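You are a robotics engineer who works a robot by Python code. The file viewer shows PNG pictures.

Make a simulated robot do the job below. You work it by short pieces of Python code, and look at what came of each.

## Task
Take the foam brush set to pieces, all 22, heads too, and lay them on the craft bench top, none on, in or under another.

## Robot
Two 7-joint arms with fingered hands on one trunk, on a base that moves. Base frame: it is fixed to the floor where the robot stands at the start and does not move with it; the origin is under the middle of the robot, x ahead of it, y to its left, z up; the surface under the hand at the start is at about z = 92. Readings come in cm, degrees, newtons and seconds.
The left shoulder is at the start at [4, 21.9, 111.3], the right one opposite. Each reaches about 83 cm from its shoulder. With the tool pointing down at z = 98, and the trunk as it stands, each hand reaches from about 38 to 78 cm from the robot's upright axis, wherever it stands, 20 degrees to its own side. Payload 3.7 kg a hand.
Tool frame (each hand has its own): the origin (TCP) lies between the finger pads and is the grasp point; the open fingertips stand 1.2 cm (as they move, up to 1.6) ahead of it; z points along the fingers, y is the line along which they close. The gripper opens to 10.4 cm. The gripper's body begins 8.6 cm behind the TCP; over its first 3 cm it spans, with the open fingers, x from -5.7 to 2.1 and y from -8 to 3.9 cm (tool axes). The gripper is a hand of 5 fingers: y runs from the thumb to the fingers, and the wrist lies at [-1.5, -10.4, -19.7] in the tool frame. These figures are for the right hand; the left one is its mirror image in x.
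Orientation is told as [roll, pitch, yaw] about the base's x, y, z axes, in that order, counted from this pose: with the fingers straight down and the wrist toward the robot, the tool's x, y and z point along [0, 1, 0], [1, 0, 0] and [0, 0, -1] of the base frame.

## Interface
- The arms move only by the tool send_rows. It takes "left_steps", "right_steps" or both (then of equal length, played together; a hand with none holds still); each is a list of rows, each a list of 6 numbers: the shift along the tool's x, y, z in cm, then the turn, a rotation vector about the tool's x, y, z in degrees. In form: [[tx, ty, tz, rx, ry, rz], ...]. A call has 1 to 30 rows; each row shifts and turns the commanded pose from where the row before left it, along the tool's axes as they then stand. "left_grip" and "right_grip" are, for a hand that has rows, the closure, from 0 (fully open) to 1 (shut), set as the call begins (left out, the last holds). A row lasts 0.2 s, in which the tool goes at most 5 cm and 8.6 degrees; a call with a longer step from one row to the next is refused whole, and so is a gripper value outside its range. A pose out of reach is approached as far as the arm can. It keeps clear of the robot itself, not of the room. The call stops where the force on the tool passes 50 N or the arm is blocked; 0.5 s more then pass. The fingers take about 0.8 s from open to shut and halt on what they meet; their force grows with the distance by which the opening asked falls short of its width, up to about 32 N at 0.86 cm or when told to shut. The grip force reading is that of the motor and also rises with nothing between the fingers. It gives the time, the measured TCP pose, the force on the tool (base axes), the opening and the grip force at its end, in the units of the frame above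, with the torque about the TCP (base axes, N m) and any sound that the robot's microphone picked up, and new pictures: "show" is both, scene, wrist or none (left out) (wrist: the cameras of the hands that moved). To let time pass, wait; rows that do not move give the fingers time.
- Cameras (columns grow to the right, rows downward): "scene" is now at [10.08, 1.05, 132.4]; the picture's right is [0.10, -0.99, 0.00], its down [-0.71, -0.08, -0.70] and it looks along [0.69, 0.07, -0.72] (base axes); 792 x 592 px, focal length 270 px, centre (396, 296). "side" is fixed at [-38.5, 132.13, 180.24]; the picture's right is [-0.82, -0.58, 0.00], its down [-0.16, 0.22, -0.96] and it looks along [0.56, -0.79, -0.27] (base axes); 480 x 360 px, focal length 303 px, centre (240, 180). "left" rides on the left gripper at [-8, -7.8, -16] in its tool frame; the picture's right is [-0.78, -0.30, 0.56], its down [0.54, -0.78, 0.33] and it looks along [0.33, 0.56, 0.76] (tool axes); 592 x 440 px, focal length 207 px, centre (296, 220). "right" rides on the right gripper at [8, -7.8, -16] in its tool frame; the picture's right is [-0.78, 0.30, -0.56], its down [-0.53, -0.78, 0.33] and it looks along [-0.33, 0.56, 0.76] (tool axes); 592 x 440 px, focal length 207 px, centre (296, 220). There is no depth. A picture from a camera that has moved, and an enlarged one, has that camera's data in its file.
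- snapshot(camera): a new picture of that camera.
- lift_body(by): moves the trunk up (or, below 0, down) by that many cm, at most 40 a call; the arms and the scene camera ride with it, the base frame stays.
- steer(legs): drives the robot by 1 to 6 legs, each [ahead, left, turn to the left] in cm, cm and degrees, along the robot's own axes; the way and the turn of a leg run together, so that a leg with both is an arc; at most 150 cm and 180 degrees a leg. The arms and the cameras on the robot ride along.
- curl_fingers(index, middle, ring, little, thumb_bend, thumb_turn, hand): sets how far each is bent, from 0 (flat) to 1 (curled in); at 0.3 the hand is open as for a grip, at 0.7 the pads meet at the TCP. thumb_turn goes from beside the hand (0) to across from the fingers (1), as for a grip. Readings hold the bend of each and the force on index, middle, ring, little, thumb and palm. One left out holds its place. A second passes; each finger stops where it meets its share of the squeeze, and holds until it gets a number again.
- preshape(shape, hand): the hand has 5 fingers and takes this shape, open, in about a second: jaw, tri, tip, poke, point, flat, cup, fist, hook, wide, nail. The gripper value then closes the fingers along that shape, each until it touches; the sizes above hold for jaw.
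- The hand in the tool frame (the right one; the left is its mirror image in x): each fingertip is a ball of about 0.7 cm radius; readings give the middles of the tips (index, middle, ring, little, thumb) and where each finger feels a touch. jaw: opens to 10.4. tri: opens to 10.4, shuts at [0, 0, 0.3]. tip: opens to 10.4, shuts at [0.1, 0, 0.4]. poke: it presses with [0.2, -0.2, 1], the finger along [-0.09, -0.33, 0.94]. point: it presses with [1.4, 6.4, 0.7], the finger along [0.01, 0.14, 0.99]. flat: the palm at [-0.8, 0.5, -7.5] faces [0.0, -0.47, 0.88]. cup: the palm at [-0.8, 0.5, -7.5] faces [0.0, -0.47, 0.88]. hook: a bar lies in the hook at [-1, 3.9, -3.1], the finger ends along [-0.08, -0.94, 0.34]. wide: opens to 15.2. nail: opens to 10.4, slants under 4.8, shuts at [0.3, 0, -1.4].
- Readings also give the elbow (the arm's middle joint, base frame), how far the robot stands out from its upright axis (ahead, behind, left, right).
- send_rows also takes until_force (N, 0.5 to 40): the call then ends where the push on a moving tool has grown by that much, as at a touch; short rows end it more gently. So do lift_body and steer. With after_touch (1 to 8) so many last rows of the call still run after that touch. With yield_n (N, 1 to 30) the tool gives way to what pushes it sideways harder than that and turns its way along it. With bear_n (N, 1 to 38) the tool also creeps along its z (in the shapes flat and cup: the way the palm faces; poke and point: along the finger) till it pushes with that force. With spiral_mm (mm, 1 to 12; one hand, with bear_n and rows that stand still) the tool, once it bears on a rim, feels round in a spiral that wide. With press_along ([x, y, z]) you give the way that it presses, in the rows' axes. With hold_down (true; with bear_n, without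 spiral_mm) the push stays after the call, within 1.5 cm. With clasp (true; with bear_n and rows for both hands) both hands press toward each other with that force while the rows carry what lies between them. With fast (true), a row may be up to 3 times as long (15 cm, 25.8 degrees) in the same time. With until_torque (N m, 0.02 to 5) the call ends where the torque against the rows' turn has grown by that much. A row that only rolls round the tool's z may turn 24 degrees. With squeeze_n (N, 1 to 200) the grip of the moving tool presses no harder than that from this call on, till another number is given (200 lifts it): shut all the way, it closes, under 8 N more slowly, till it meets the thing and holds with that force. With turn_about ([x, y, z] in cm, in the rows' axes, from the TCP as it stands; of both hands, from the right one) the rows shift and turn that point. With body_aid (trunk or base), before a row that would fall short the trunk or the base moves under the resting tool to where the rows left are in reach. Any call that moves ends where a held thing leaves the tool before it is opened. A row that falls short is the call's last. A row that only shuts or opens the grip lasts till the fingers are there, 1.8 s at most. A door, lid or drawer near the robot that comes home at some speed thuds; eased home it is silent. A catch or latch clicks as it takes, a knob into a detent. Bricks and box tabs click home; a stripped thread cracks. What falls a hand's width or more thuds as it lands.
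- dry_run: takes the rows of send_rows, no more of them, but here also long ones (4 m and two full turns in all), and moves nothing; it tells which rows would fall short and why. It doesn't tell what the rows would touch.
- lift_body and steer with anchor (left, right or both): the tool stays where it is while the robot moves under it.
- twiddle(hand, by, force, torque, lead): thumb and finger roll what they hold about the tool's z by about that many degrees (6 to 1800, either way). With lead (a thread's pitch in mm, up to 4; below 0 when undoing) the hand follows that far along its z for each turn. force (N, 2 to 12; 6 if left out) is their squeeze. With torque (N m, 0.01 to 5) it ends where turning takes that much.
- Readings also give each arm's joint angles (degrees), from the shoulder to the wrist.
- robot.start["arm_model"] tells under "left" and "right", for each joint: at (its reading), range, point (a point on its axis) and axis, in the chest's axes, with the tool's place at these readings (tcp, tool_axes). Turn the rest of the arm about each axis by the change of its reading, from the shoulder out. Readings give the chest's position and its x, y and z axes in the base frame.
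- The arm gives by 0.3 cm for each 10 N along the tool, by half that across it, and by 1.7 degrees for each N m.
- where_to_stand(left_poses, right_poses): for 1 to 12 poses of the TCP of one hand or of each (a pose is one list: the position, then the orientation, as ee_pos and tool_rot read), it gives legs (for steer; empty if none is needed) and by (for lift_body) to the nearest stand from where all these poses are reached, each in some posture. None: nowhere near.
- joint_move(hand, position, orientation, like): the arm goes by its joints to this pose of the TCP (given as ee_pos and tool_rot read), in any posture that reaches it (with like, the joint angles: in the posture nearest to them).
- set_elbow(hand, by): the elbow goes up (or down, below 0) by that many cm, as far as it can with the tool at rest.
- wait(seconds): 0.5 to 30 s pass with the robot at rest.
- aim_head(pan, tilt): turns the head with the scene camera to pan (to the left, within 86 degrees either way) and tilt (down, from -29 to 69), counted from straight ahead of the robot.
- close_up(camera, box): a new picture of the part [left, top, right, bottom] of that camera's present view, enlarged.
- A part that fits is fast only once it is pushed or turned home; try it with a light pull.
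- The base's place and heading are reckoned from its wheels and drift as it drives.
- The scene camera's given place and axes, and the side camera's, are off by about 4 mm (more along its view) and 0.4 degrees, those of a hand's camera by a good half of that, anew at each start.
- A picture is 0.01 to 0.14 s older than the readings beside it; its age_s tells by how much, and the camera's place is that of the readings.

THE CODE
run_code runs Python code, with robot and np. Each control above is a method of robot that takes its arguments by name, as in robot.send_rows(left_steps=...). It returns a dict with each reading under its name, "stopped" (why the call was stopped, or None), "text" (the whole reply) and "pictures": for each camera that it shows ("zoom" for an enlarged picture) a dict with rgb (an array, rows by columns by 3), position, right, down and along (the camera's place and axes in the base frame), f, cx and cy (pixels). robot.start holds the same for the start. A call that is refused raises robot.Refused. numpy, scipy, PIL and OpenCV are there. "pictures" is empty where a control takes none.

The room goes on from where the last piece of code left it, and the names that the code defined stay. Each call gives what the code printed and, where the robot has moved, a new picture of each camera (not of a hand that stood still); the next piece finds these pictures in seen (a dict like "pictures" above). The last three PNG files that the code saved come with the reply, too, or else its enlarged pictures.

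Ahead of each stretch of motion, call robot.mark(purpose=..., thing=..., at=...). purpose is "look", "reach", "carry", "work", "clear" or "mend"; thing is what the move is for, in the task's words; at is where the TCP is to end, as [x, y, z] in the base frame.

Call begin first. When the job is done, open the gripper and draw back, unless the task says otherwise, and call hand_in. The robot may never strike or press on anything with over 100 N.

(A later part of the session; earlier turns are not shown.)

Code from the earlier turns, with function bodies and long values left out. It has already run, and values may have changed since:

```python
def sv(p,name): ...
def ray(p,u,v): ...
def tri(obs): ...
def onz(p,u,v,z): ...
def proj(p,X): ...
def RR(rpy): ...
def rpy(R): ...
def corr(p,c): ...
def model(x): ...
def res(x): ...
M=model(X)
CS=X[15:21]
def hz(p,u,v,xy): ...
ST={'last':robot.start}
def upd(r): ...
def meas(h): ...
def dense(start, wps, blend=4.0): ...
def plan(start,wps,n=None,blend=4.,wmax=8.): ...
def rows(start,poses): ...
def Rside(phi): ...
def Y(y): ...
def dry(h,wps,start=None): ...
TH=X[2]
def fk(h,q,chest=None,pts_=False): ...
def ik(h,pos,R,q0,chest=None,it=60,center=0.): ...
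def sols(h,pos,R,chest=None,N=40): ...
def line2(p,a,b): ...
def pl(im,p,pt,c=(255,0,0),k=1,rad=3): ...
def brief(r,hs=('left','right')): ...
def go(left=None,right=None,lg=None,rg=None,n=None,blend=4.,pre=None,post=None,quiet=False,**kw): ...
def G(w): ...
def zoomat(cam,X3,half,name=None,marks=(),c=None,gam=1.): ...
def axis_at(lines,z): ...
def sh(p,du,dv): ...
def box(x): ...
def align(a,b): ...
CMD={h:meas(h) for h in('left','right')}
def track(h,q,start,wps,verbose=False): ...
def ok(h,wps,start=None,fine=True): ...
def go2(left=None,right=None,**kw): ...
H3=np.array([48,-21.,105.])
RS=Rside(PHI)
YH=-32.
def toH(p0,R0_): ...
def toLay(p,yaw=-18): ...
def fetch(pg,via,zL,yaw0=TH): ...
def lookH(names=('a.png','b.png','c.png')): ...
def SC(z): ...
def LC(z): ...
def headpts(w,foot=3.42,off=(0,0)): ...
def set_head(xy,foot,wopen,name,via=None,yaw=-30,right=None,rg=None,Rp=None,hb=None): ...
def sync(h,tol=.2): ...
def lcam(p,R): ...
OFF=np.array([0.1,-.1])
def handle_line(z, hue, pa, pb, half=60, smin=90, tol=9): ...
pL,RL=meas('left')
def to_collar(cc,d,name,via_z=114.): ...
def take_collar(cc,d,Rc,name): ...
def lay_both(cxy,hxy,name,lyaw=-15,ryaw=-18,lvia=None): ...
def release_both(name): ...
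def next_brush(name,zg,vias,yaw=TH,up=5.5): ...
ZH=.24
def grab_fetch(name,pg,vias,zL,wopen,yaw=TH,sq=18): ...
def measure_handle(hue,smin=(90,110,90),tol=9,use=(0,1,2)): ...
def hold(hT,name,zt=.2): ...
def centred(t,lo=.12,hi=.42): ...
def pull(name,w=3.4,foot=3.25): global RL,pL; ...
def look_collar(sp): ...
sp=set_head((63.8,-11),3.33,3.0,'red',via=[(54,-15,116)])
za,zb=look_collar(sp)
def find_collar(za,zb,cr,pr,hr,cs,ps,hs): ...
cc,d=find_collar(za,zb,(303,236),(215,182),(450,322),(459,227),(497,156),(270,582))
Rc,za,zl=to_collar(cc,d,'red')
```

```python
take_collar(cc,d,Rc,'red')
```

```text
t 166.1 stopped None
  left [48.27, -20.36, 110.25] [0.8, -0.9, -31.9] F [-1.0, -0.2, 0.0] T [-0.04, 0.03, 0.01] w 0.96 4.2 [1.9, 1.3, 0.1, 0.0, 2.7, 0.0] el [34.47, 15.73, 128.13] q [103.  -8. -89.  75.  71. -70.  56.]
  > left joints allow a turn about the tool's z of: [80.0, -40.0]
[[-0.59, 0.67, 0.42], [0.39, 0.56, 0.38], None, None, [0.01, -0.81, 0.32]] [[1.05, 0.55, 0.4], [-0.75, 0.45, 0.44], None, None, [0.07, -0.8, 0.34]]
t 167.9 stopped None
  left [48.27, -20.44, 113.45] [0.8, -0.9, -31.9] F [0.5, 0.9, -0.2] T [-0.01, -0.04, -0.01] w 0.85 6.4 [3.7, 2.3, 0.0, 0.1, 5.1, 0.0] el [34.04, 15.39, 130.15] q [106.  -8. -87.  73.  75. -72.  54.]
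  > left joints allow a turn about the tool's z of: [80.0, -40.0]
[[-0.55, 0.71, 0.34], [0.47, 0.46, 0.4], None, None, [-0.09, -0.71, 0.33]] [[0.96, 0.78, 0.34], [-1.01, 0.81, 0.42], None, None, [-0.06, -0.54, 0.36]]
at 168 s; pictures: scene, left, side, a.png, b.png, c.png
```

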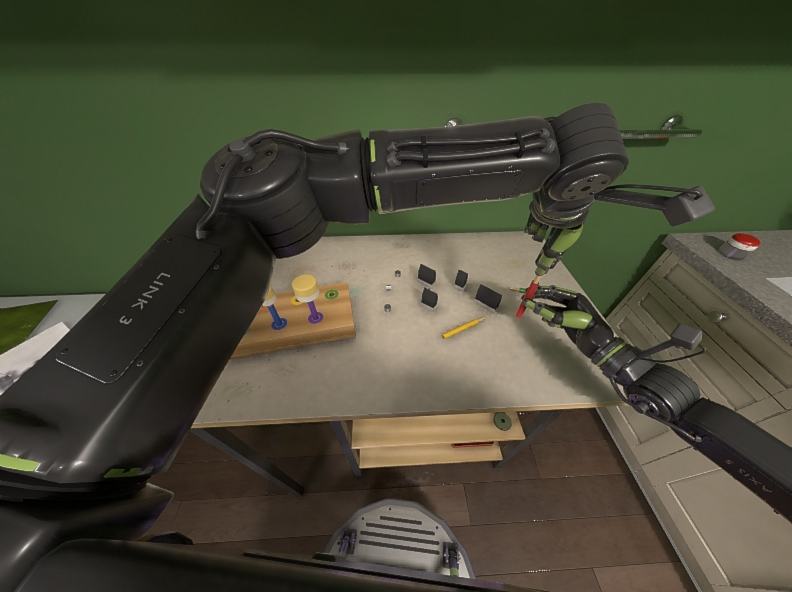

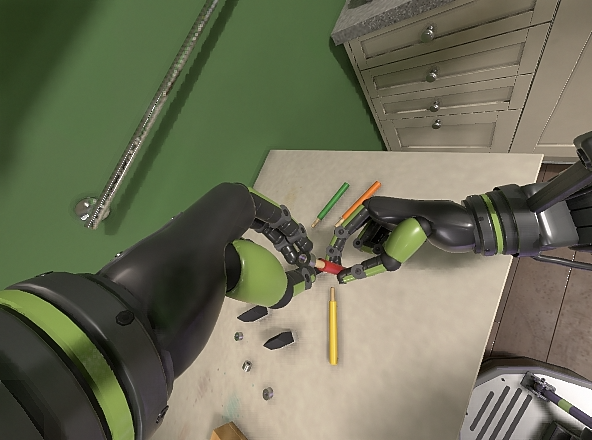

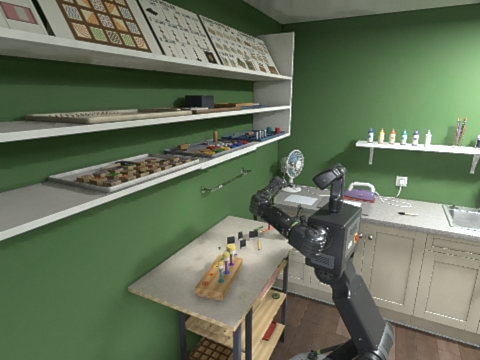

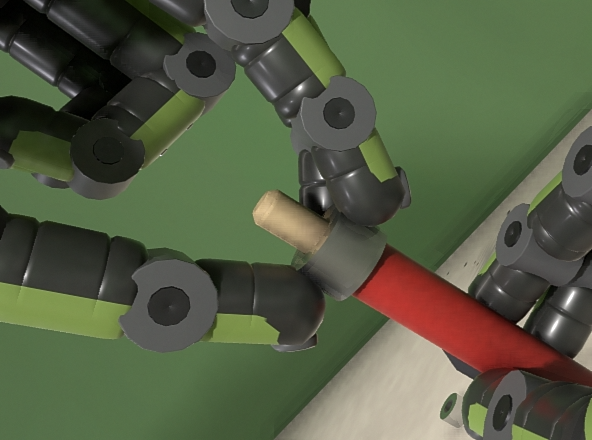

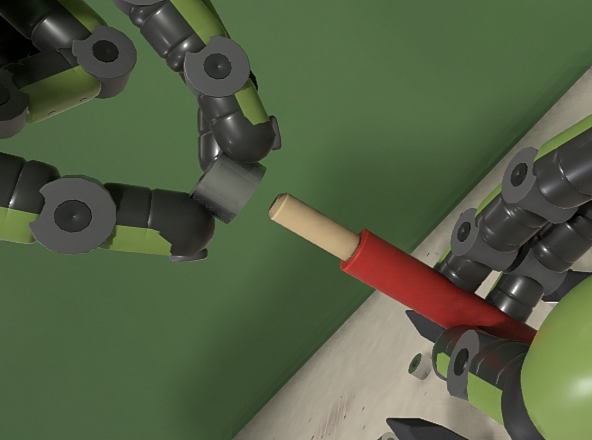

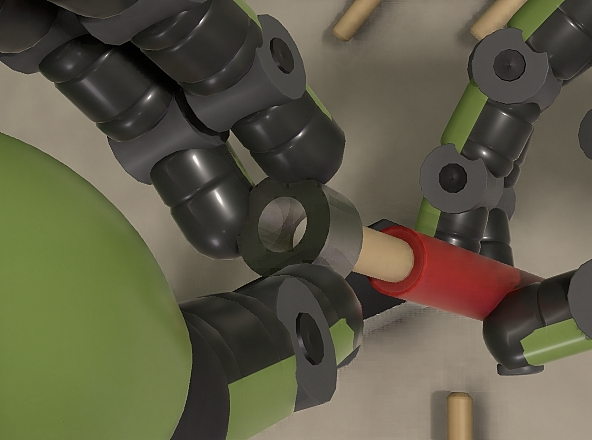

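```python
cp,hp=lay_both((65,13),(68.3,-31.5),'red')
```

```text
!! left off by [-0.16  0.33  0.  ]
t 172.7 stopped None
  left [64.84, 13.33, 93.77] [0.0, -0.1, -14.6] F [-0.1, 0.8, -0.4] T [0.03, 0.01, 0.0] w 0.85 6.3 [3.9, 2.4, 0.0, 0.0, 5.0, 0.0] el [32.22, 35.74, 118.18] q [ 84.  30. -94.  73.  64. -50.  39.]
  right [68.45, -31.51, 93.98] [-0.1, -0.2, -18.1] F [0.4, -0.3, -0.1] T [0.02, -0.01, 0.04] w 0.43 19.7 [9.4, 9.1, 0.1, 0.1, 18.5, 0.0] el [30.82, -38.59, 122.45] q [  94.   35. -115.   61. -108.   47. -122.]
  > left joints allow a turn about the tool's z of: [60.0, -90.0]
  > right joints allow a turn about the tool's z of: [60.0, -20.0]
[[-0.54, 0.71, 0.35], [0.31, 0.48, 0.4], None, None, [-0.09, -0.79, 0.33]] [[0.87, 0.68, 0.25], [-1.02, 0.72, 0.33], None, None, [0.11, -0.63, 0.34]]
t 174.0 stopped None
  left [64.88, 13.32, 93.39] [0.0, -0.1, -14.6] F [-0.1, -0.2, -1.1] T [-0.03, -0.02, -0.02] w 0.85 6.6 [3.8, 2.3, 0.0, 0.0, 5.0, 0.1] el [32.05, 35.76, 117.71] q [ 83.  30. -94.  72.  64. -49.  39.]
  right [68.55, -31.77, 93.25] [-0.1, -0.2, -18.1] F [0.0, -0.1, 0.8] T [0.0, -0.03, 0.04] w 0.42 20.3 [9.2, 10.1, 0.1, 0.0, 19.6, 0.0] el [31.08, -38.5, 122.06] q [  93.   35. -115.   60. -109.   46. -122.]
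  > left joints allow a turn about the tool's z of: [60.0, -90.0]
  > right joints allow a turn about the tool's z of: [50.0, -20.0]
at 174 s; pictures: scene, right, left, side, c.png, a.png, b.png
```

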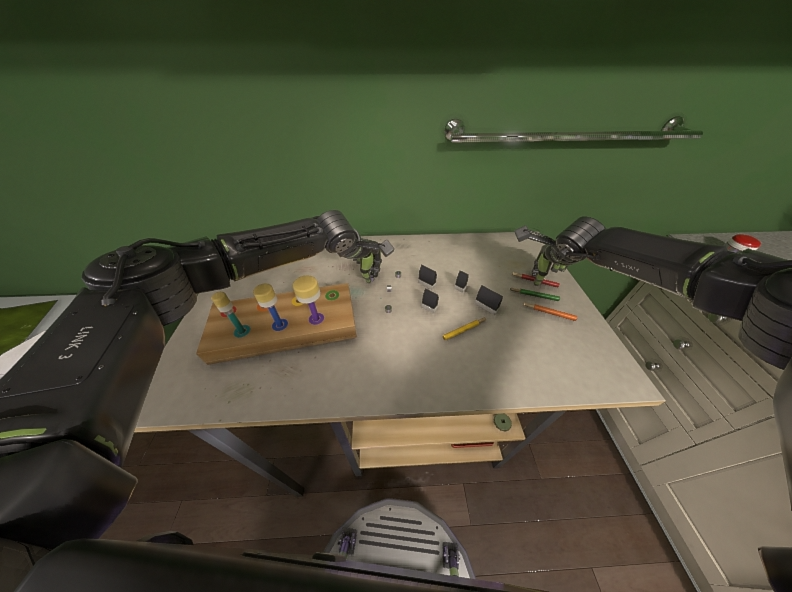

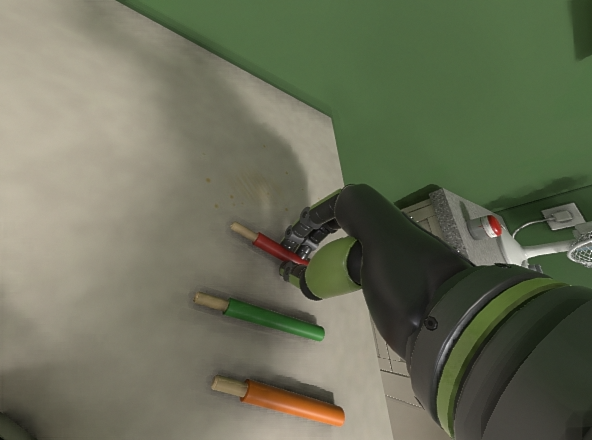

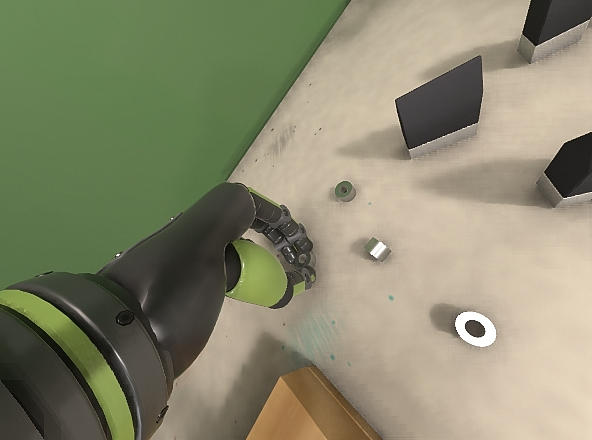

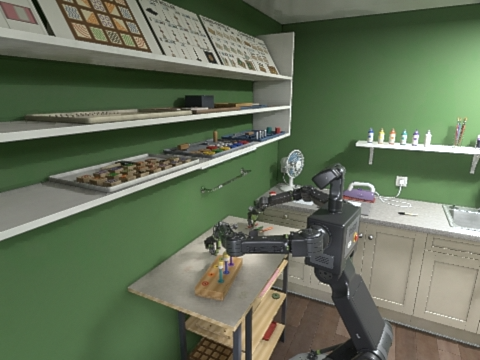

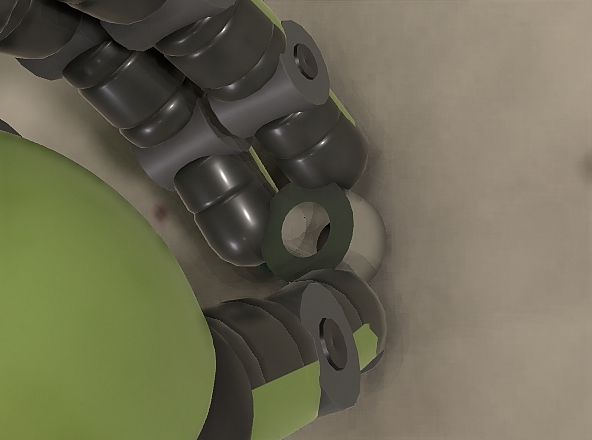

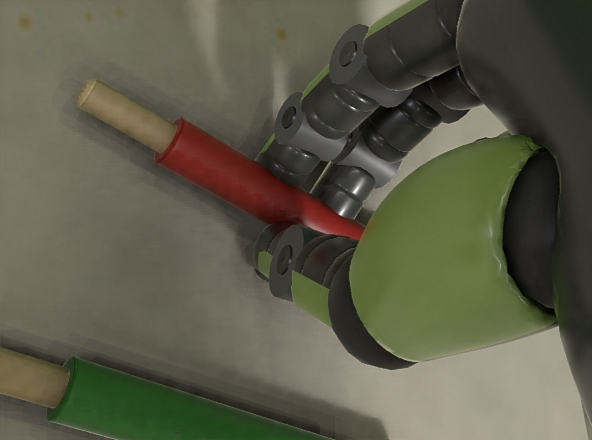

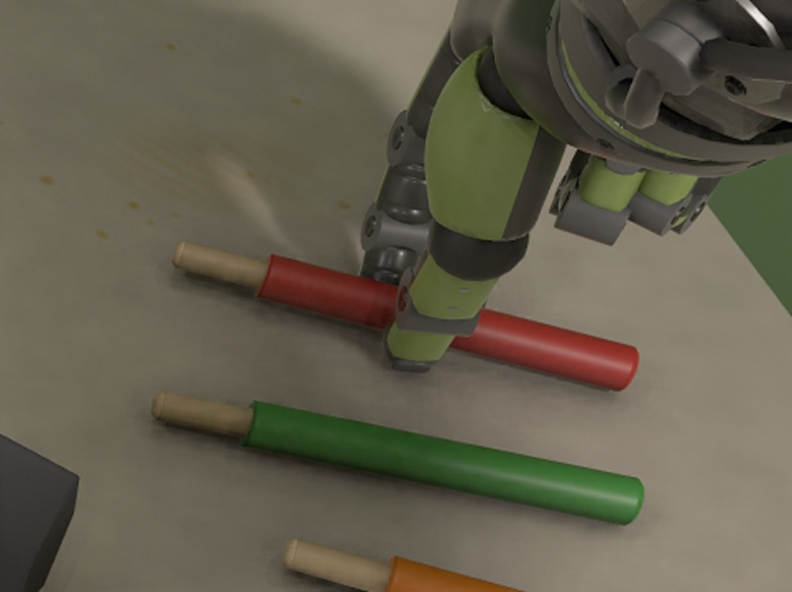

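```python
r=go(left=[(CMD['left'][0]-[0,0,.17],CMD['left'][1])],quiet=True)
release_both('red')
def next_round(name,vias,yaw,wopen):
    sync('left',.15);sync('right',.15)
    pg=np.r_[M[name][:2],105.4]
    # the fingers open once they are off the bench: first the lift, then the way
    WL=[(CMD['left'][0]+[0,0,8],CMD['left'][1],2.5,2.5)]+[(np.array(v,float),Y(yw),4.) for v,yw in vias]+[(pg+[0,0,8.5],Y(yaw),4.,3.),(pg+[0,0,5.5],Y(yaw),2.5)]
    WR=[(CMD['right'][0]+[0,0,5.5],CMD['right'][1],2.5,2.5),(H3,RS,4.)]
    robot.mark(purpose='reach',thing='head of the %s foam brush'%name,at=pg.tolist())
    r=go2(left=WL,right=WR)
    z=zoomat('left',pg-[0,0,1],75,'c.png',[M[k] for k in M if 'T' not in k]);zoomat('scene',[54,-12,93],95,'b.png',c=CS,gam=.8)
    return pg,z
pg,zl=next_round('purple',[((58,17,113),-8)],0,6.3)
```

```text
!! left off by [ 0.01 -0.3   0.13]
t 176.8 stopped None
  left [64.96, 13.15, 93.14] [0.0, -0.2, -14.6] F [1.4, 0.5, 2.5] T [-0.06, -0.03, 0.04] w 2.51 0.0 [2.3, 0.0, 0.1, 0.1, 0.0, 0.1] el [32.38, 35.58, 117.81] q [ 83.  29. -94.  72.  64. -49.  39.]
  right [68.51, -31.43, 93.03] [-0.1, -0.2, -18.1] F [-0.2, 0.2, 1.4] T [0.03, 0.02, -0.02] w 2.24 0.0 [0.4, 0.3, 0.0, 0.1, 1.0, 0.1] el [31.08, -38.5, 122.06] q [  93.   35. -115.   60. -109.   46. -121.]
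  > left joints allow a turn about the tool's z of: [60.0, -90.0]
  > right joints allow a turn about the tool's z of: [50.0, -20.0]
t 181.5 stopped None
  left [46.31, 21.79, 110.73] [-0.2, 0.3, -0.2] F [-0.4, -0.2, 1.1] T [-0.01, 0.02, 0.02] w 2.77 0.0 [0.0, 0.0, 0.1, 0.0, 0.0, 0.0] el [21.02, 48.68, 126.21] q [106.  60. -90. 122.  72. -80.  64.]
  right [47.84, -21.09, 105.02] [89.7, 0.1, -17.7] F [0.3, -0.2, -0.3] T [0.02, 0.02, -0.02] w 2.38 0.0 [0.0, 0.0, 0.0, 0.0, 0.0, 0.1] el [7.51, -51.7, 110.98] q [  10.   72.  -34.  115. -118.  -12.  -90.]
  > left joints allow a turn about the tool's z of: [210.0, -140.0]
  > right joints allow a turn about the tool's z of: [360.0, -140.0]
at 182 s; pictures: scene, right, left, side, a.png, c.png, b.png
```

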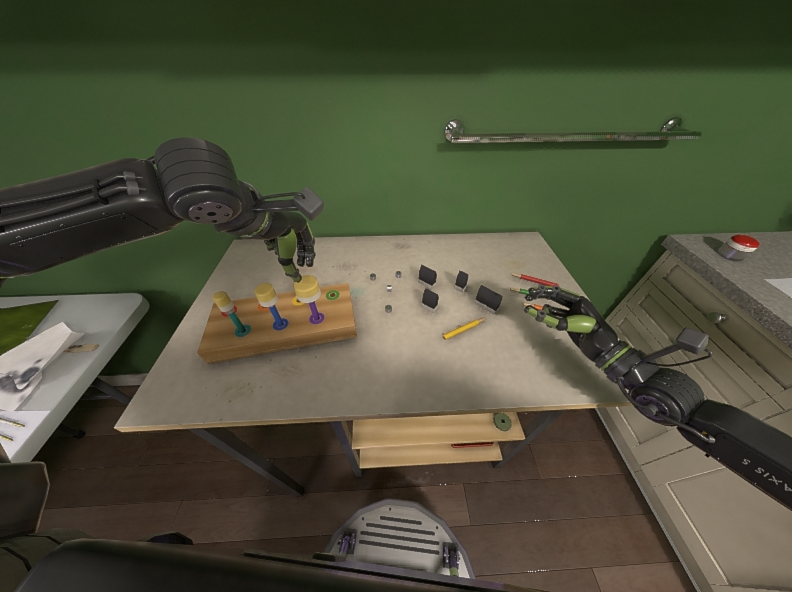

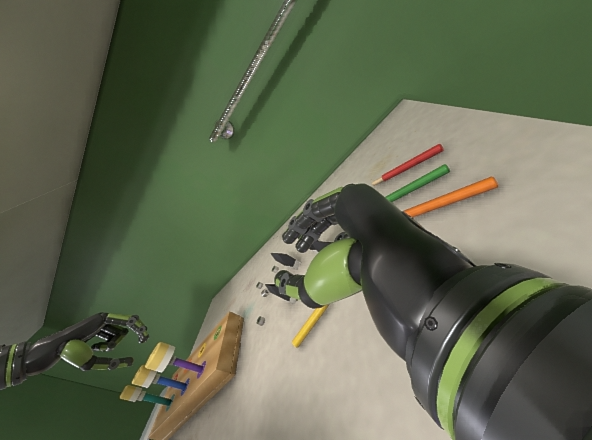

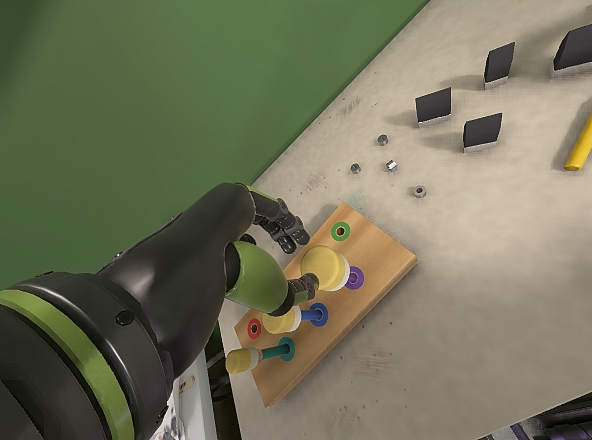

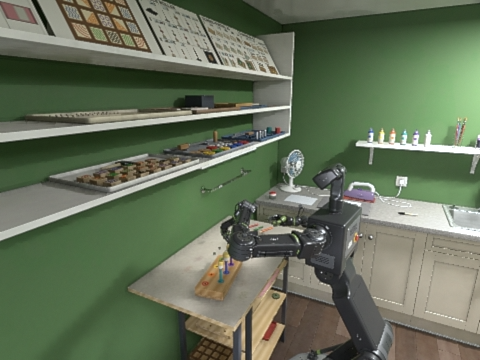

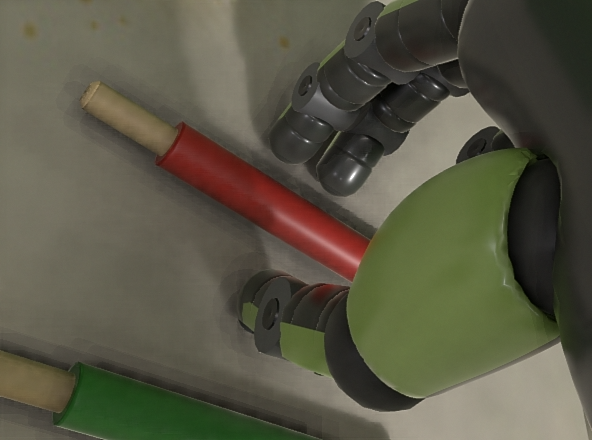

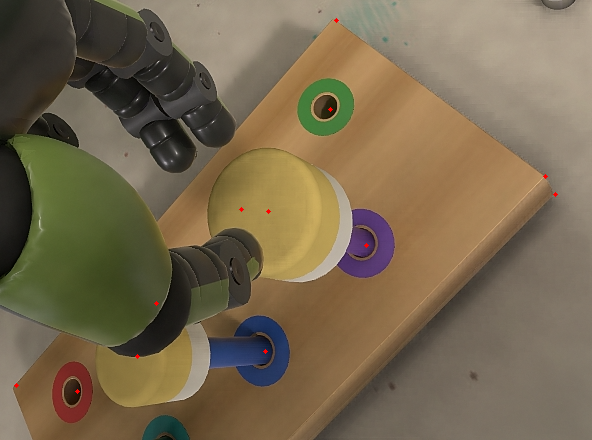

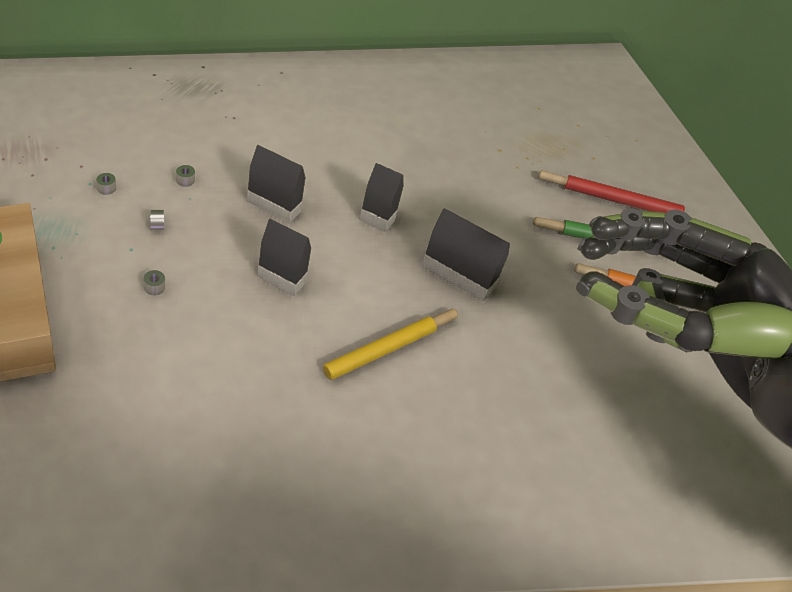

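```python
def grab_fetch(name,pg,vias,zL,wopen,yaw=TH,sq=18):
    CMD['left']=(meas('left')[0],CMD['left'][1])
    r=go(left=[(pg,Y(yaw),1.1)],lg=G(wopen),quiet=True)
    r=go(left=[],lg=1.,squeeze_n=sq,n=3);print(r.get('left_touch'))
    t=r.get('left_touch');assert t and t[0] and t[1] and t[4]
    pR,RRr=meas('right');CMD['left']=(meas('left')[0],CMD['left'][1]);pg2=np.r_[CMD['left'][0][:2],pg[2]]
    tg=pR+RRr@[0,-.02,ZH];Lh=np.r_[tg[:2],zL]-Y(YH)@np.r_[OFF,0]
    WL=[(pg2+[0,0,6.8],Y(yaw),2.,1.5)]+[(np.r_[v,zL+.7],Y(yw),4.2) for v,yw in vias]+[(Lh+RS[:,2]*7+[0,0,.3],Y(YH),4.5),(Lh,Y(YH),2.5)]
    robot.mark(purpose='carry',thing='%s foam brush'%name,at=Lh.tolist())
    r=go2(left=WL,right=[],rg=G(3.2))
    return Lh
OFF=np.array([.1,0.])
LH=grab_fetch('purple',pg,[((48,4),-15)],111.8,6.3,yaw=0)
hT=measure_handle(138,smin=(70,70,70),tol=12)
```

```text
!! left off by [-0.17 -0.2   0.2 ]
!! left off by [-0.19 -0.23  0.23]
t 185.1 stopped None
  left [46.06, 21.47, 105.63] [-0.2, 0.3, -0.2] F [-0.8, -0.1, 0.8] T [0.02, 0.02, -0.03] w 3.71 18.5 [8.3, 8.2, 0.0, 0.1, 16.6, 0.0] el [21.14, 48.52, 124.19] q [ 99.  61. -92. 125.  63. -76.  67.]
  > left joints allow a turn about the tool's z of: [220.0, -130.0]
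[[-0.78, 2.0, 0.41], [0.87, 2.27, 0.25], None, None, [0.09, -2.3, 0.35]]
!! right off by [-0.15 -0.3   0.02]
t 189.2 stopped None
  left [47.88, -20.73, 111.69] [-0.1, 0.1, -32.1] F [0.5, -0.6, -0.7] T [0.0, 0.02, 0.01] w 3.7 17.8 [8.1, 8.9, 0.0, 0.0, 16.9, 0.1] el [33.98, 15.34, 129.17] q [103.  -9. -87.  73.  73. -71.  54.]
  right [47.85, -21.3, 105.02] [89.7, 0.1, -17.7] F [-0.2, 0.1, -0.2] T [0.01, 0.01, -0.01] w 2.89 0.0 [0.1, 0.0, 0.0, 0.0, 0.0, 0.0] el [7.26, -51.85, 111.12] q [   9.   72.  -34.  116. -117.  -12.  -90.]
  > left joints allow a turn about the tool's z of: [80.0, -40.0]
  > right joints allow a turn about the tool's z of: [360.0, -140.0]
  cam 0 width 36.5 n 25
  cam 1 width 47.0 n 25
  cam 2 width 50.5 n 12
handle in right tool [array([0.  , 0.21, 0.84]), array([4.  , 0.08, 0.78])] res [ 0.08  0.05 -0.1 ]
at 189 s; pictures: scene, right, left, side, a.png, b.png, c.png
```

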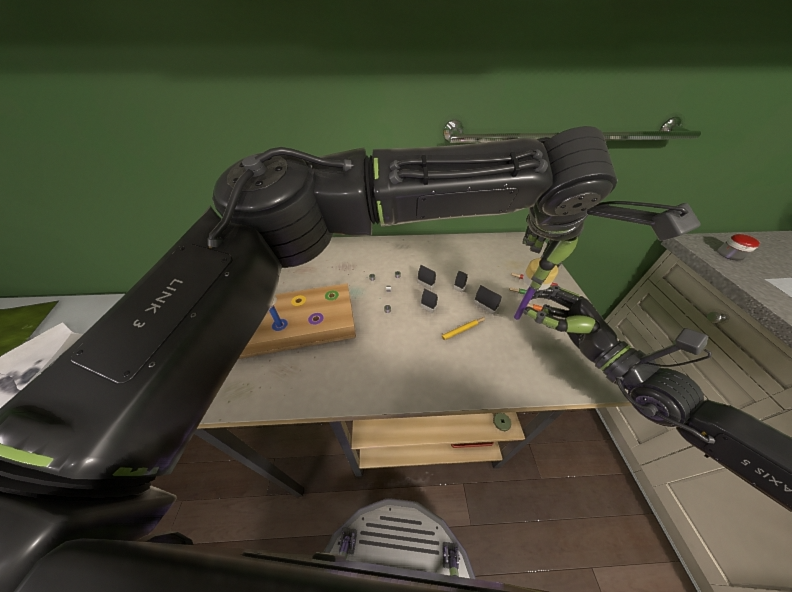

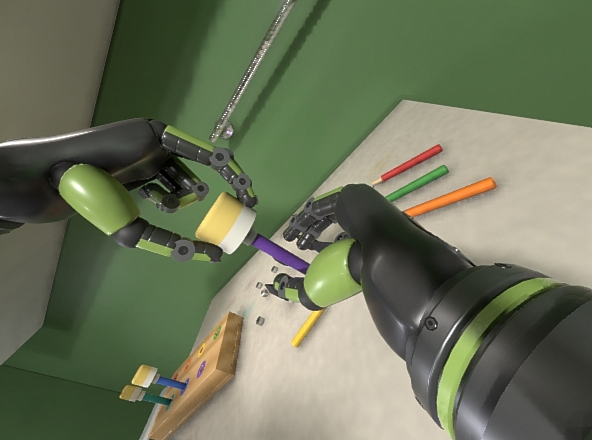

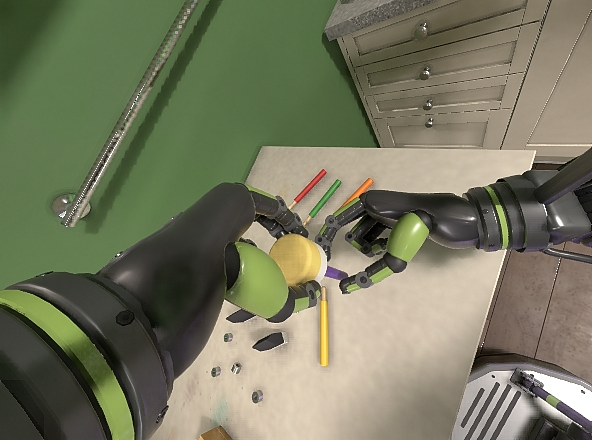

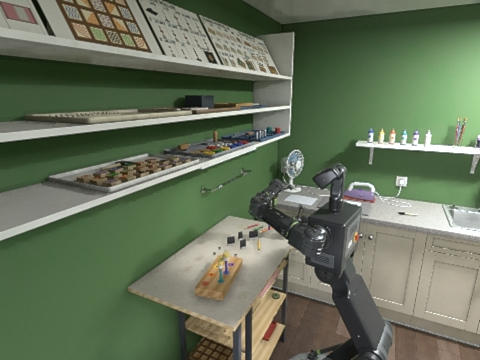

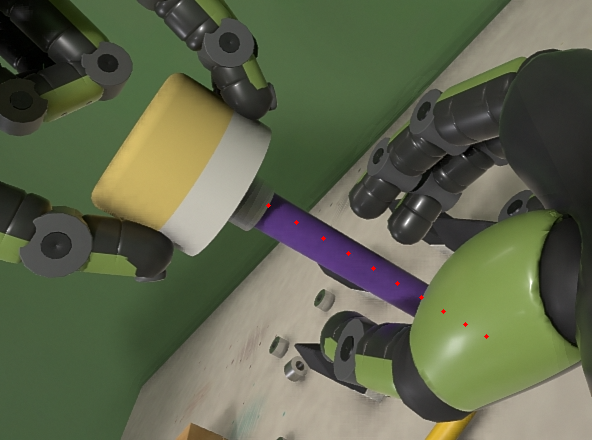

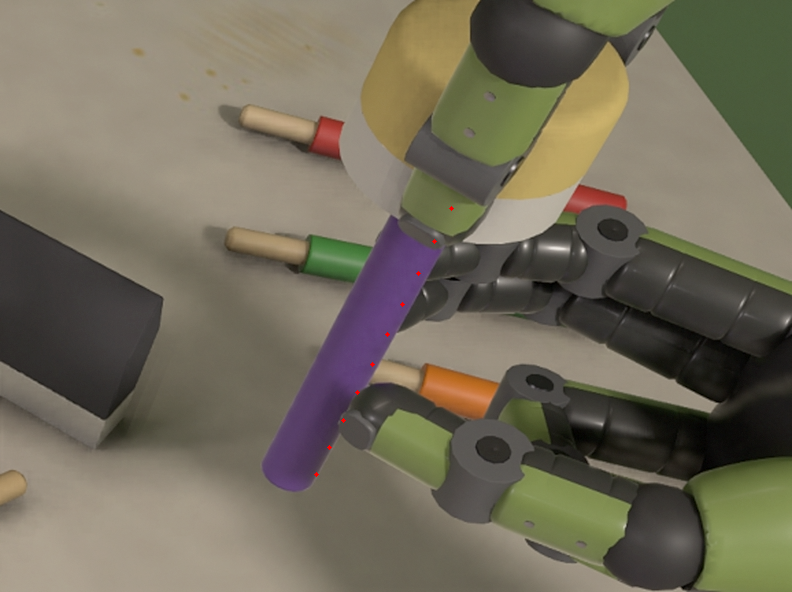

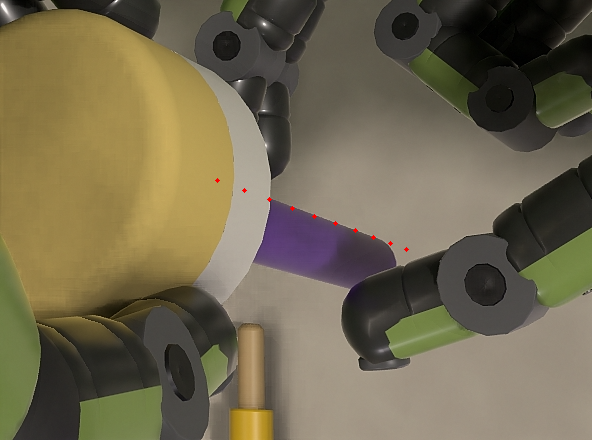

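```python
hT=measure_handle(138,smin=(50,35,40),tol=20)
pR,RRr=meas('right');dl=np.array([0,hT[1]+.05,hT[2]-.2]);print(dl)
robot.mark(purpose='reach',thing='handle of the purple foam brush',at=(pR+RRr@dl).tolist())
r=go(right=[(CMD['right'][0]+RRr@dl,CMD['right'][1])],n=2)
hT=measure_handle(138,smin=(50,35,40),tol=20)
```

```text
cam 0 width 37.5 n 25
  cam 1 width 48.0 n 25
  cam 2 width 55.5 n 17
handle in right tool [array([0.  , 0.22, 0.83]), array([4.  , 0.13, 0.71])] res [ 0.06  0.05 -0.09]
[0.   0.27 0.63]
!! right off by [-0.14 -0.28  0.04]
t 189.9 stopped None
  right [48.3, -20.76, 105.04] [89.7, 0.1, -17.6] F [0.6, -0.1, 0.5] T [-0.02, -0.04, -0.04] w 2.89 0.0 [0.1, 0.0, 0.1, 0.0, 0.1, 0.1] el [7.67, -51.24, 110.05] q [  10.   70.  -34.  115. -117.  -10.  -91.]
  > right joints allow a turn about the tool's z of: [360.0, -140.0]
  cam 0 width 38.0 n 25
  cam 1 width 61.0 n 25
  cam 2 width 60.5 n 22
handle in right tool [array([0.  , 0.12, 0.33]), array([4.  , 0.04, 0.12])] res [ 0.04  0.05 -0.07]
at 190 s; pictures: scene, right, side, a.png, b.png, c.png
```

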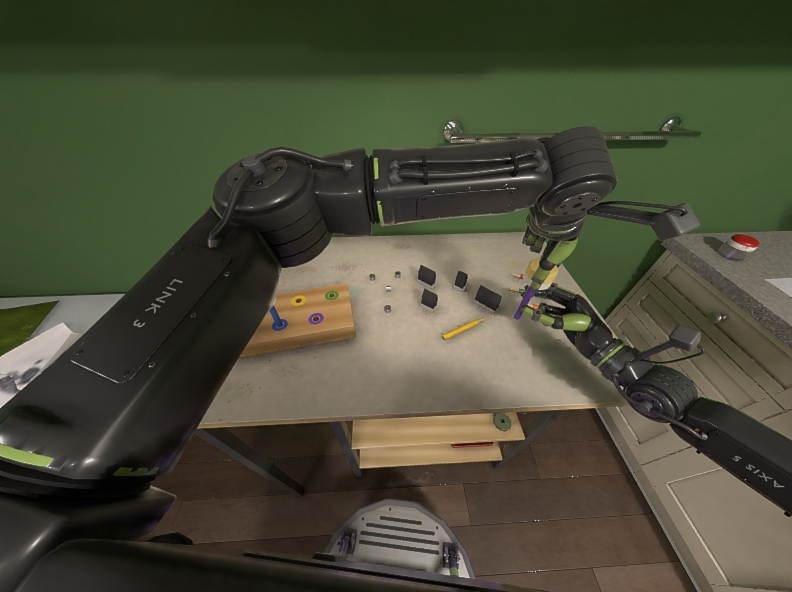

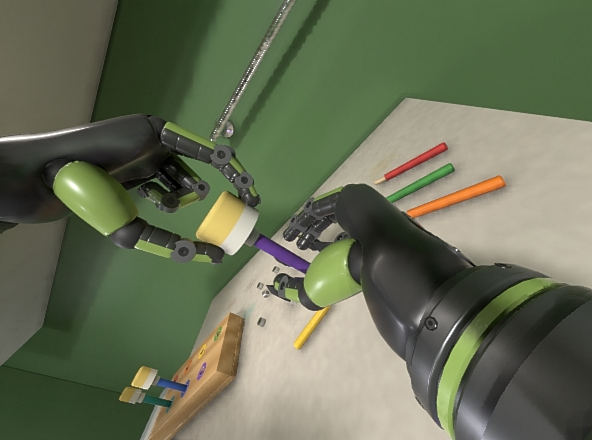

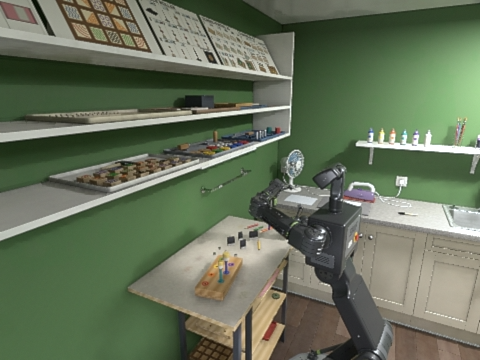

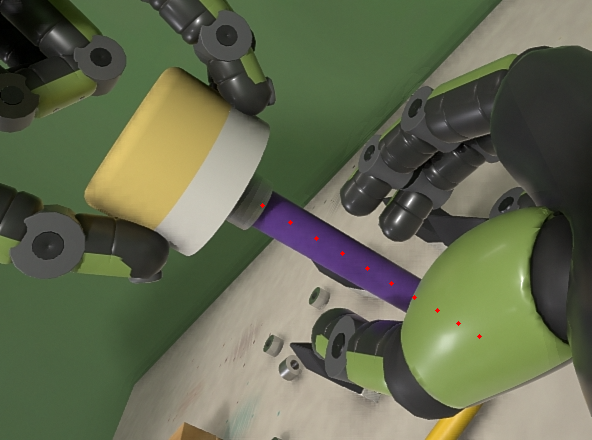

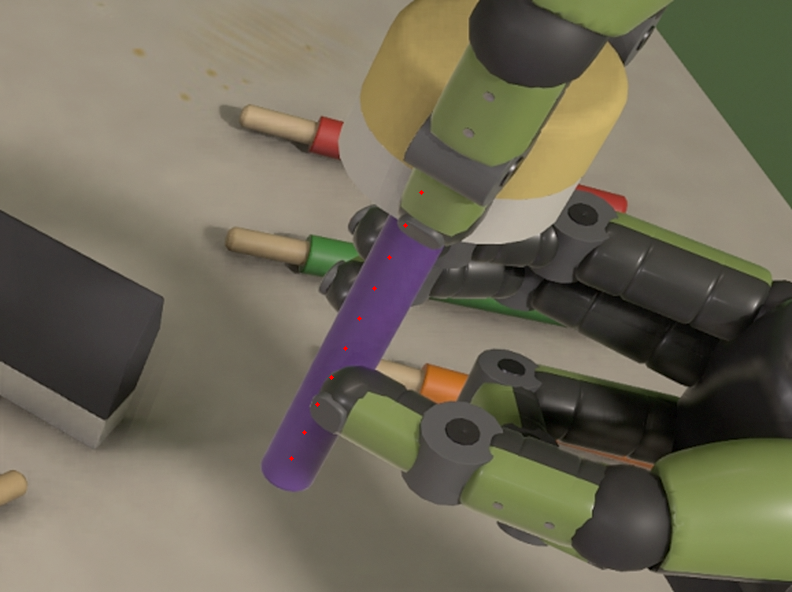

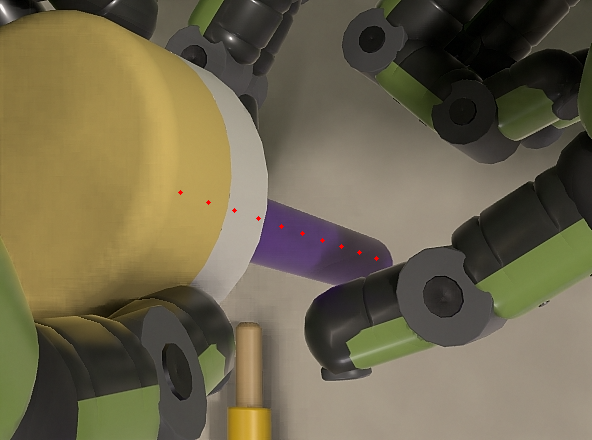

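```python
def close_right():
    r=go(right=[],rg=1.,squeeze_n=9,n=3);t=r.get('right_touch');print(t,r['right_fingertips'])
    if centred(t):
        r=go(right=[],rg=1.,squeeze_n=20,n=2);t=r.get('right_touch');print(t,centred(t))
    return lookH()
za,zb,zl=close_right()
```

```text
!! right off by [-0.15 -0.32  0.04]
t 192.0 stopped None
  right [48.29, -20.8, 105.04] [89.7, 0.1, -17.7] F [-0.7, -0.3, 0.4] T [0.01, 0.04, 0.0] w 0.66 8.9 [4.7, 4.4, 0.1, 0.0, 9.2, 0.0] el [7.67, -51.24, 110.05] q [  10.   70.  -34.  115. -117.  -10.  -91.]
  > right joints allow a turn about the tool's z of: [360.0, -140.0]
[[0.89, 0.49, 0.44], [-0.9, 0.58, 0.42], None, None, [0.01, -0.7, 0.27]] [[0.89, 1.0, 0.44], [-0.94, 1.02, 0.47], [-2.53, -0.62, -6.5], [-3.55, -0.71, -6.92], [-0.08, -1.17, 0.35]]
!! right off by [-0.15 -0.31  0.06]
t 192.7 stopped None
  right [48.29, -20.79, 105.06] [89.9, 0.1, -17.5] F [0.6, -0.3, -0.3] T [-0.02, -0.02, 0.02] w 0.62 20.3 [9.8, 9.1, 0.1, 0.0, 19.0, 0.0] el [7.67, -51.24, 110.05] q [  10.   70.  -34.  115. -117.  -10.  -91.]
  > right joints allow a turn about the tool's z of: [360.0, -140.0]
[[0.83, 0.5, 0.47], [-1.04, 0.59, 0.41], None, None, [-0.03, -0.73, 0.29]] True
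at 193 s; pictures: scene, right, side, a.png, b.png, c.png
```

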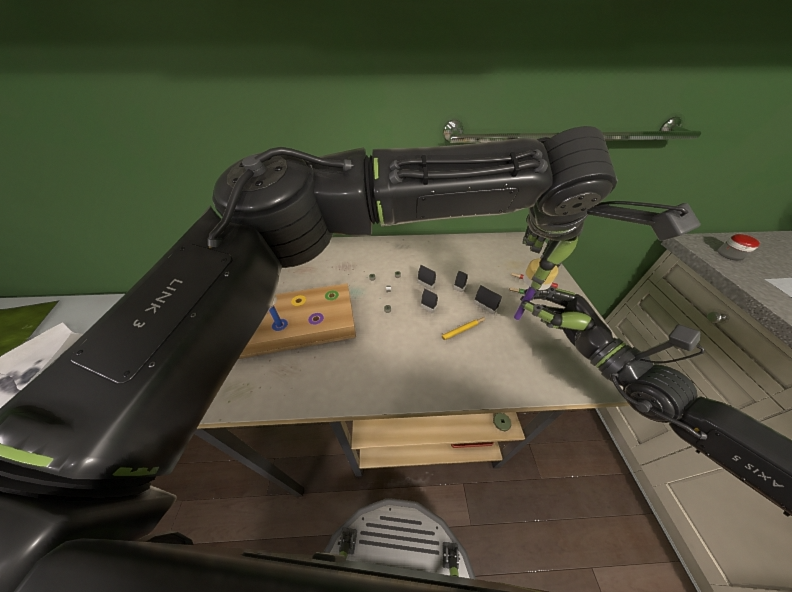

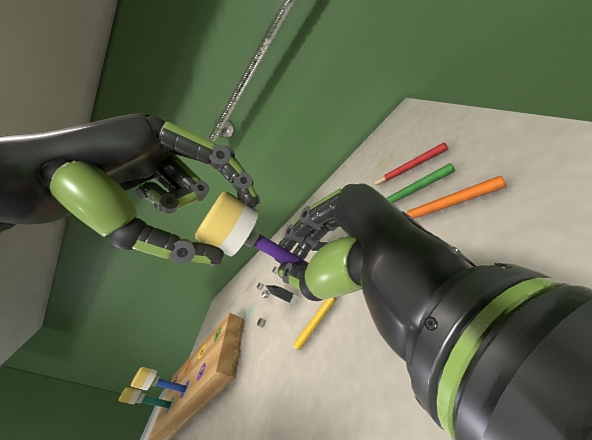

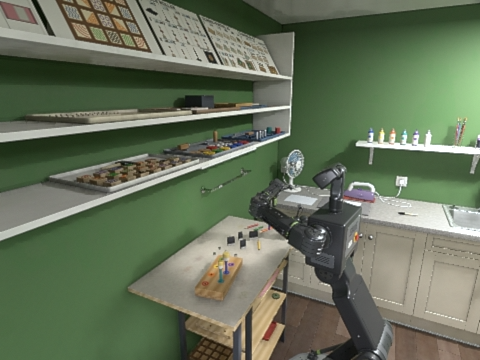

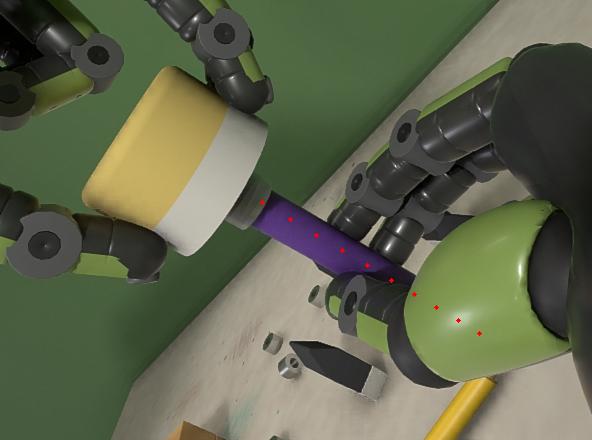

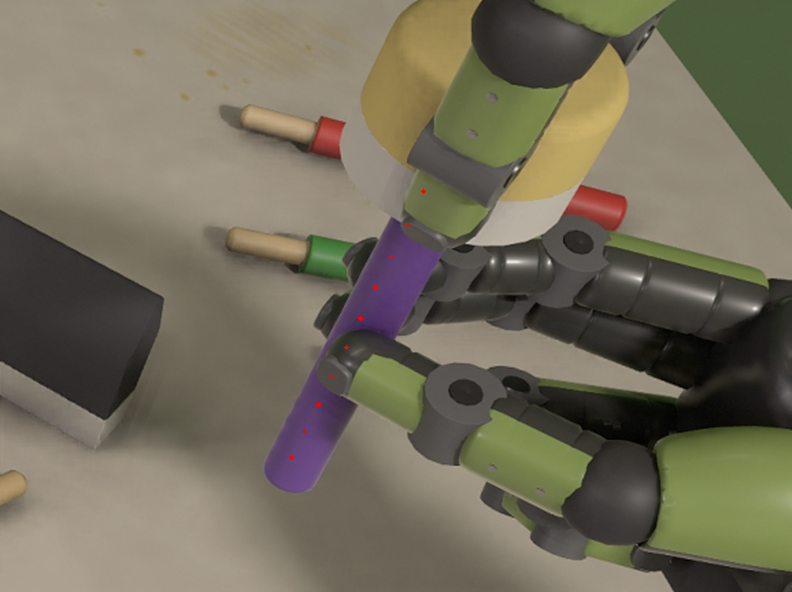

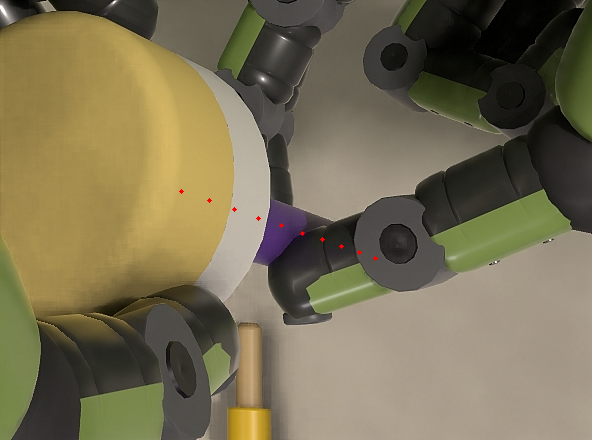

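```python
za,zb=pull('purple',0,1.75)
```

```text
!! left off by [ 0.01  0.21 -0.38]
t 194.0 stopped None
  left [47.84, -20.73, 112.52] [0.0, 0.2, -32.1] F [1.3, 0.3, -8.3] T [0.03, -0.02, 0.02] w 3.66 18.3 [7.5, 8.8, 0.0, 0.0, 15.0, 0.0] el [34.22, 14.91, 129.41] q [104.  -9. -86.  72.  74. -72.  54.]
  > left joints allow a turn about the tool's z of: [80.0, -40.0]
[[0.92, 0.5, 0.4], [-1.0, 0.55, 0.4], None, None, [0.03, -0.7, 0.3]] [9.7, 9.0, 0.0, 0.0, 19.2, 0.0] 0.61
t 195.9 stopped None
  left [47.99, -20.84, 114.88] [0.0, 0.1, -32.1] F [0.6, -0.5, -0.7] T [-0.02, -0.02, -0.02] w 3.66 17.7 [7.8, 8.5, 0.0, 0.0, 16.0, 0.0] el [33.82, 14.85, 130.56] q [107.  -9. -85.  71.  77. -73.  52.]
  > left joints allow a turn about the tool's z of: [70.0, -30.0]
  > heard: pop
[[0.93, 0.48, 0.39], [-0.92, 0.55, 0.41], None, None, [0.08, -0.75, 0.34]] [9.6, 9.6, 0.0, 0.0, 19.2, 0.0] 0.54 [[-0.71, 2.07, 0.4], [0.98, 2.26, 0.27], None, None, [0.14, -2.31, 0.34]]
at 196 s; pictures: scene, left, side, a.png, b.png
```

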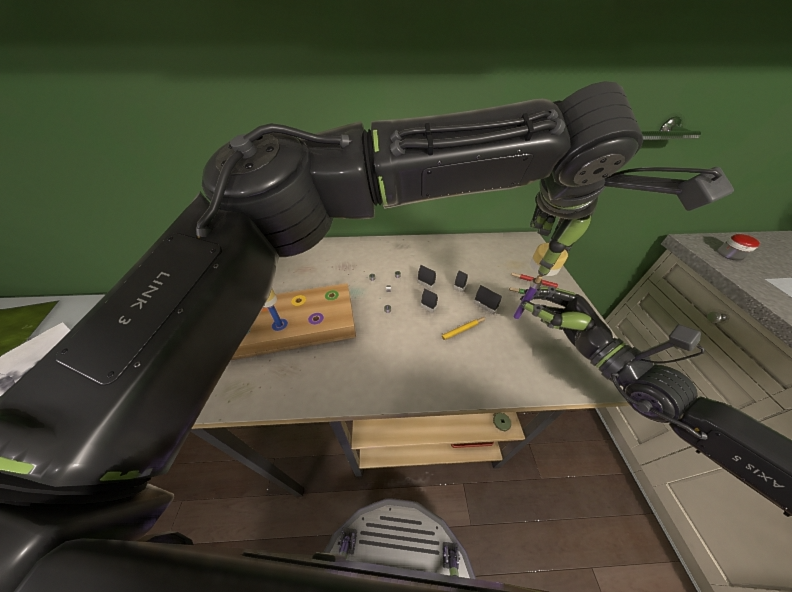

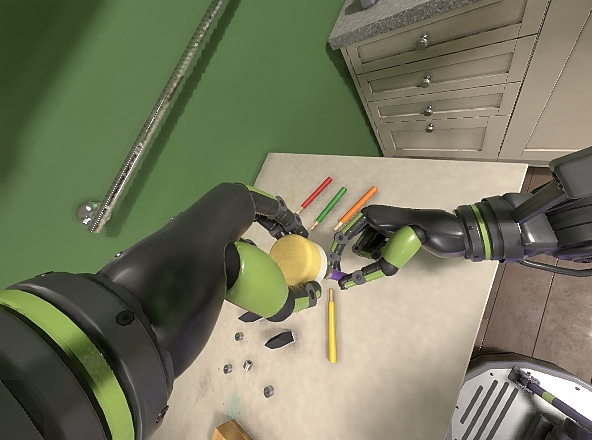

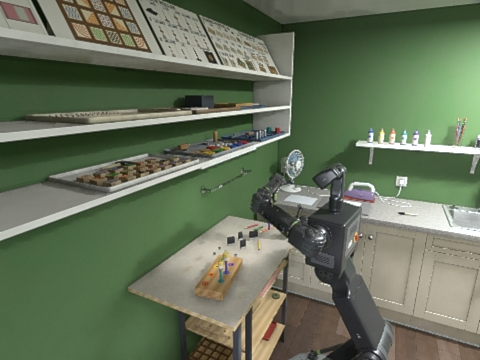

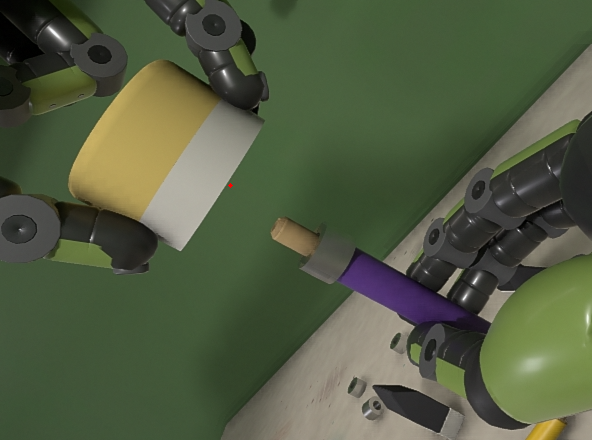

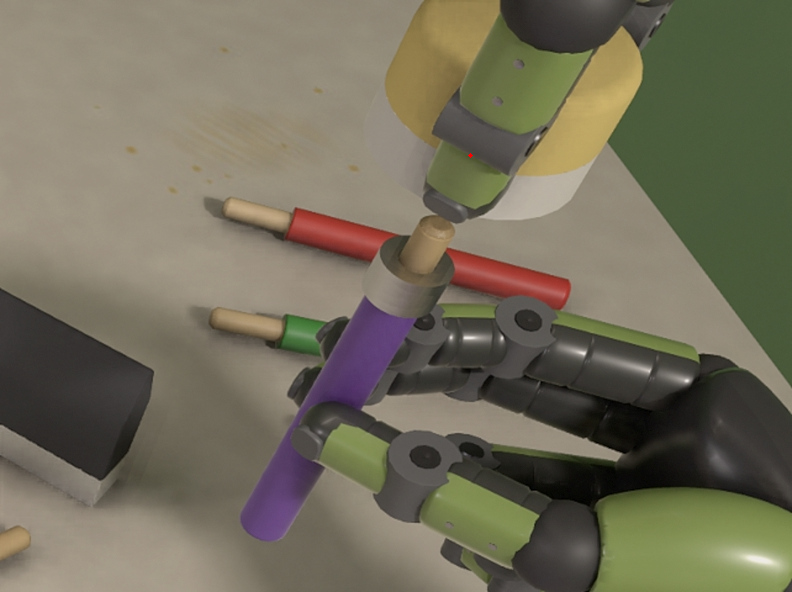

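```python
sync('left',.1)
sp=set_head((41.5,-8.5),1.58,5.7,'purple',via=[(44,-11,114.5)])
za,zb=look_collar(sp)
```

```text
t 198.6 stopped None
  left [41.38, -8.56, 94.12] [-0.1, 0.0, -29.7] F [0.1, 0.2, -1.4] T [0.01, 0.0, 0.01] w 3.66 18.3 [8.2, 8.8, 0.0, 0.0, 16.4, 0.0] el [35.34, 26.69, 120.75] q [  89.   12. -103.  110.   47.  -68.   81.]
  > left joints allow a turn about the tool's z of: [210.0, -120.0]
t 200.0 stopped stopped in row 5 (left hand): the force on the tool changed by as much as was asked; the commanded pose now lies on the row's line, as far along as the tool got
  left [41.39, -8.59, 93.44] [-0.1, 0.1, -29.7] F [0.5, 0.2, 1.5] T [-0.03, 0.03, 0.02] w 3.66 17.9 [8.6, 9.3, 0.1, 0.1, 17.0, 0.1] el [35.17, 26.7, 119.84] q [  88.   12. -103.  110.   46.  -68.   81.]
  > left joints allow a turn about the tool's z of: [210.0, -120.0]
  > stopped in row 5 (left hand): the force on the tool changed by as much as was asked; the commanded pose now lies on the row's line, as far along as the tool got
t 201.3 stopped None
  left [41.39, -8.58, 93.41] [-0.1, 0.0, -29.7] F [0.4, 0.2, -0.6] T [0.03, -0.01, -0.02] w 5.67 0.1 [0.0, 0.0, 0.0, 0.1, 0.1, 0.1] el [35.17, 26.7, 119.84] q [  88.   12. -104.  110.   46.  -68.   81.]
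  > left joints allow a turn about the tool's z of: [210.0, -120.0]
[[0.79, 0.53, 0.43], [-0.83, 0.63, 0.47], None, None, [0.0, -0.78, 0.28]] [9.6, 10.4, 0.0, 0.1, 20.0, 0.1]
at 201 s; pictures: scene, left, side, a.png, b.png, c.png
```

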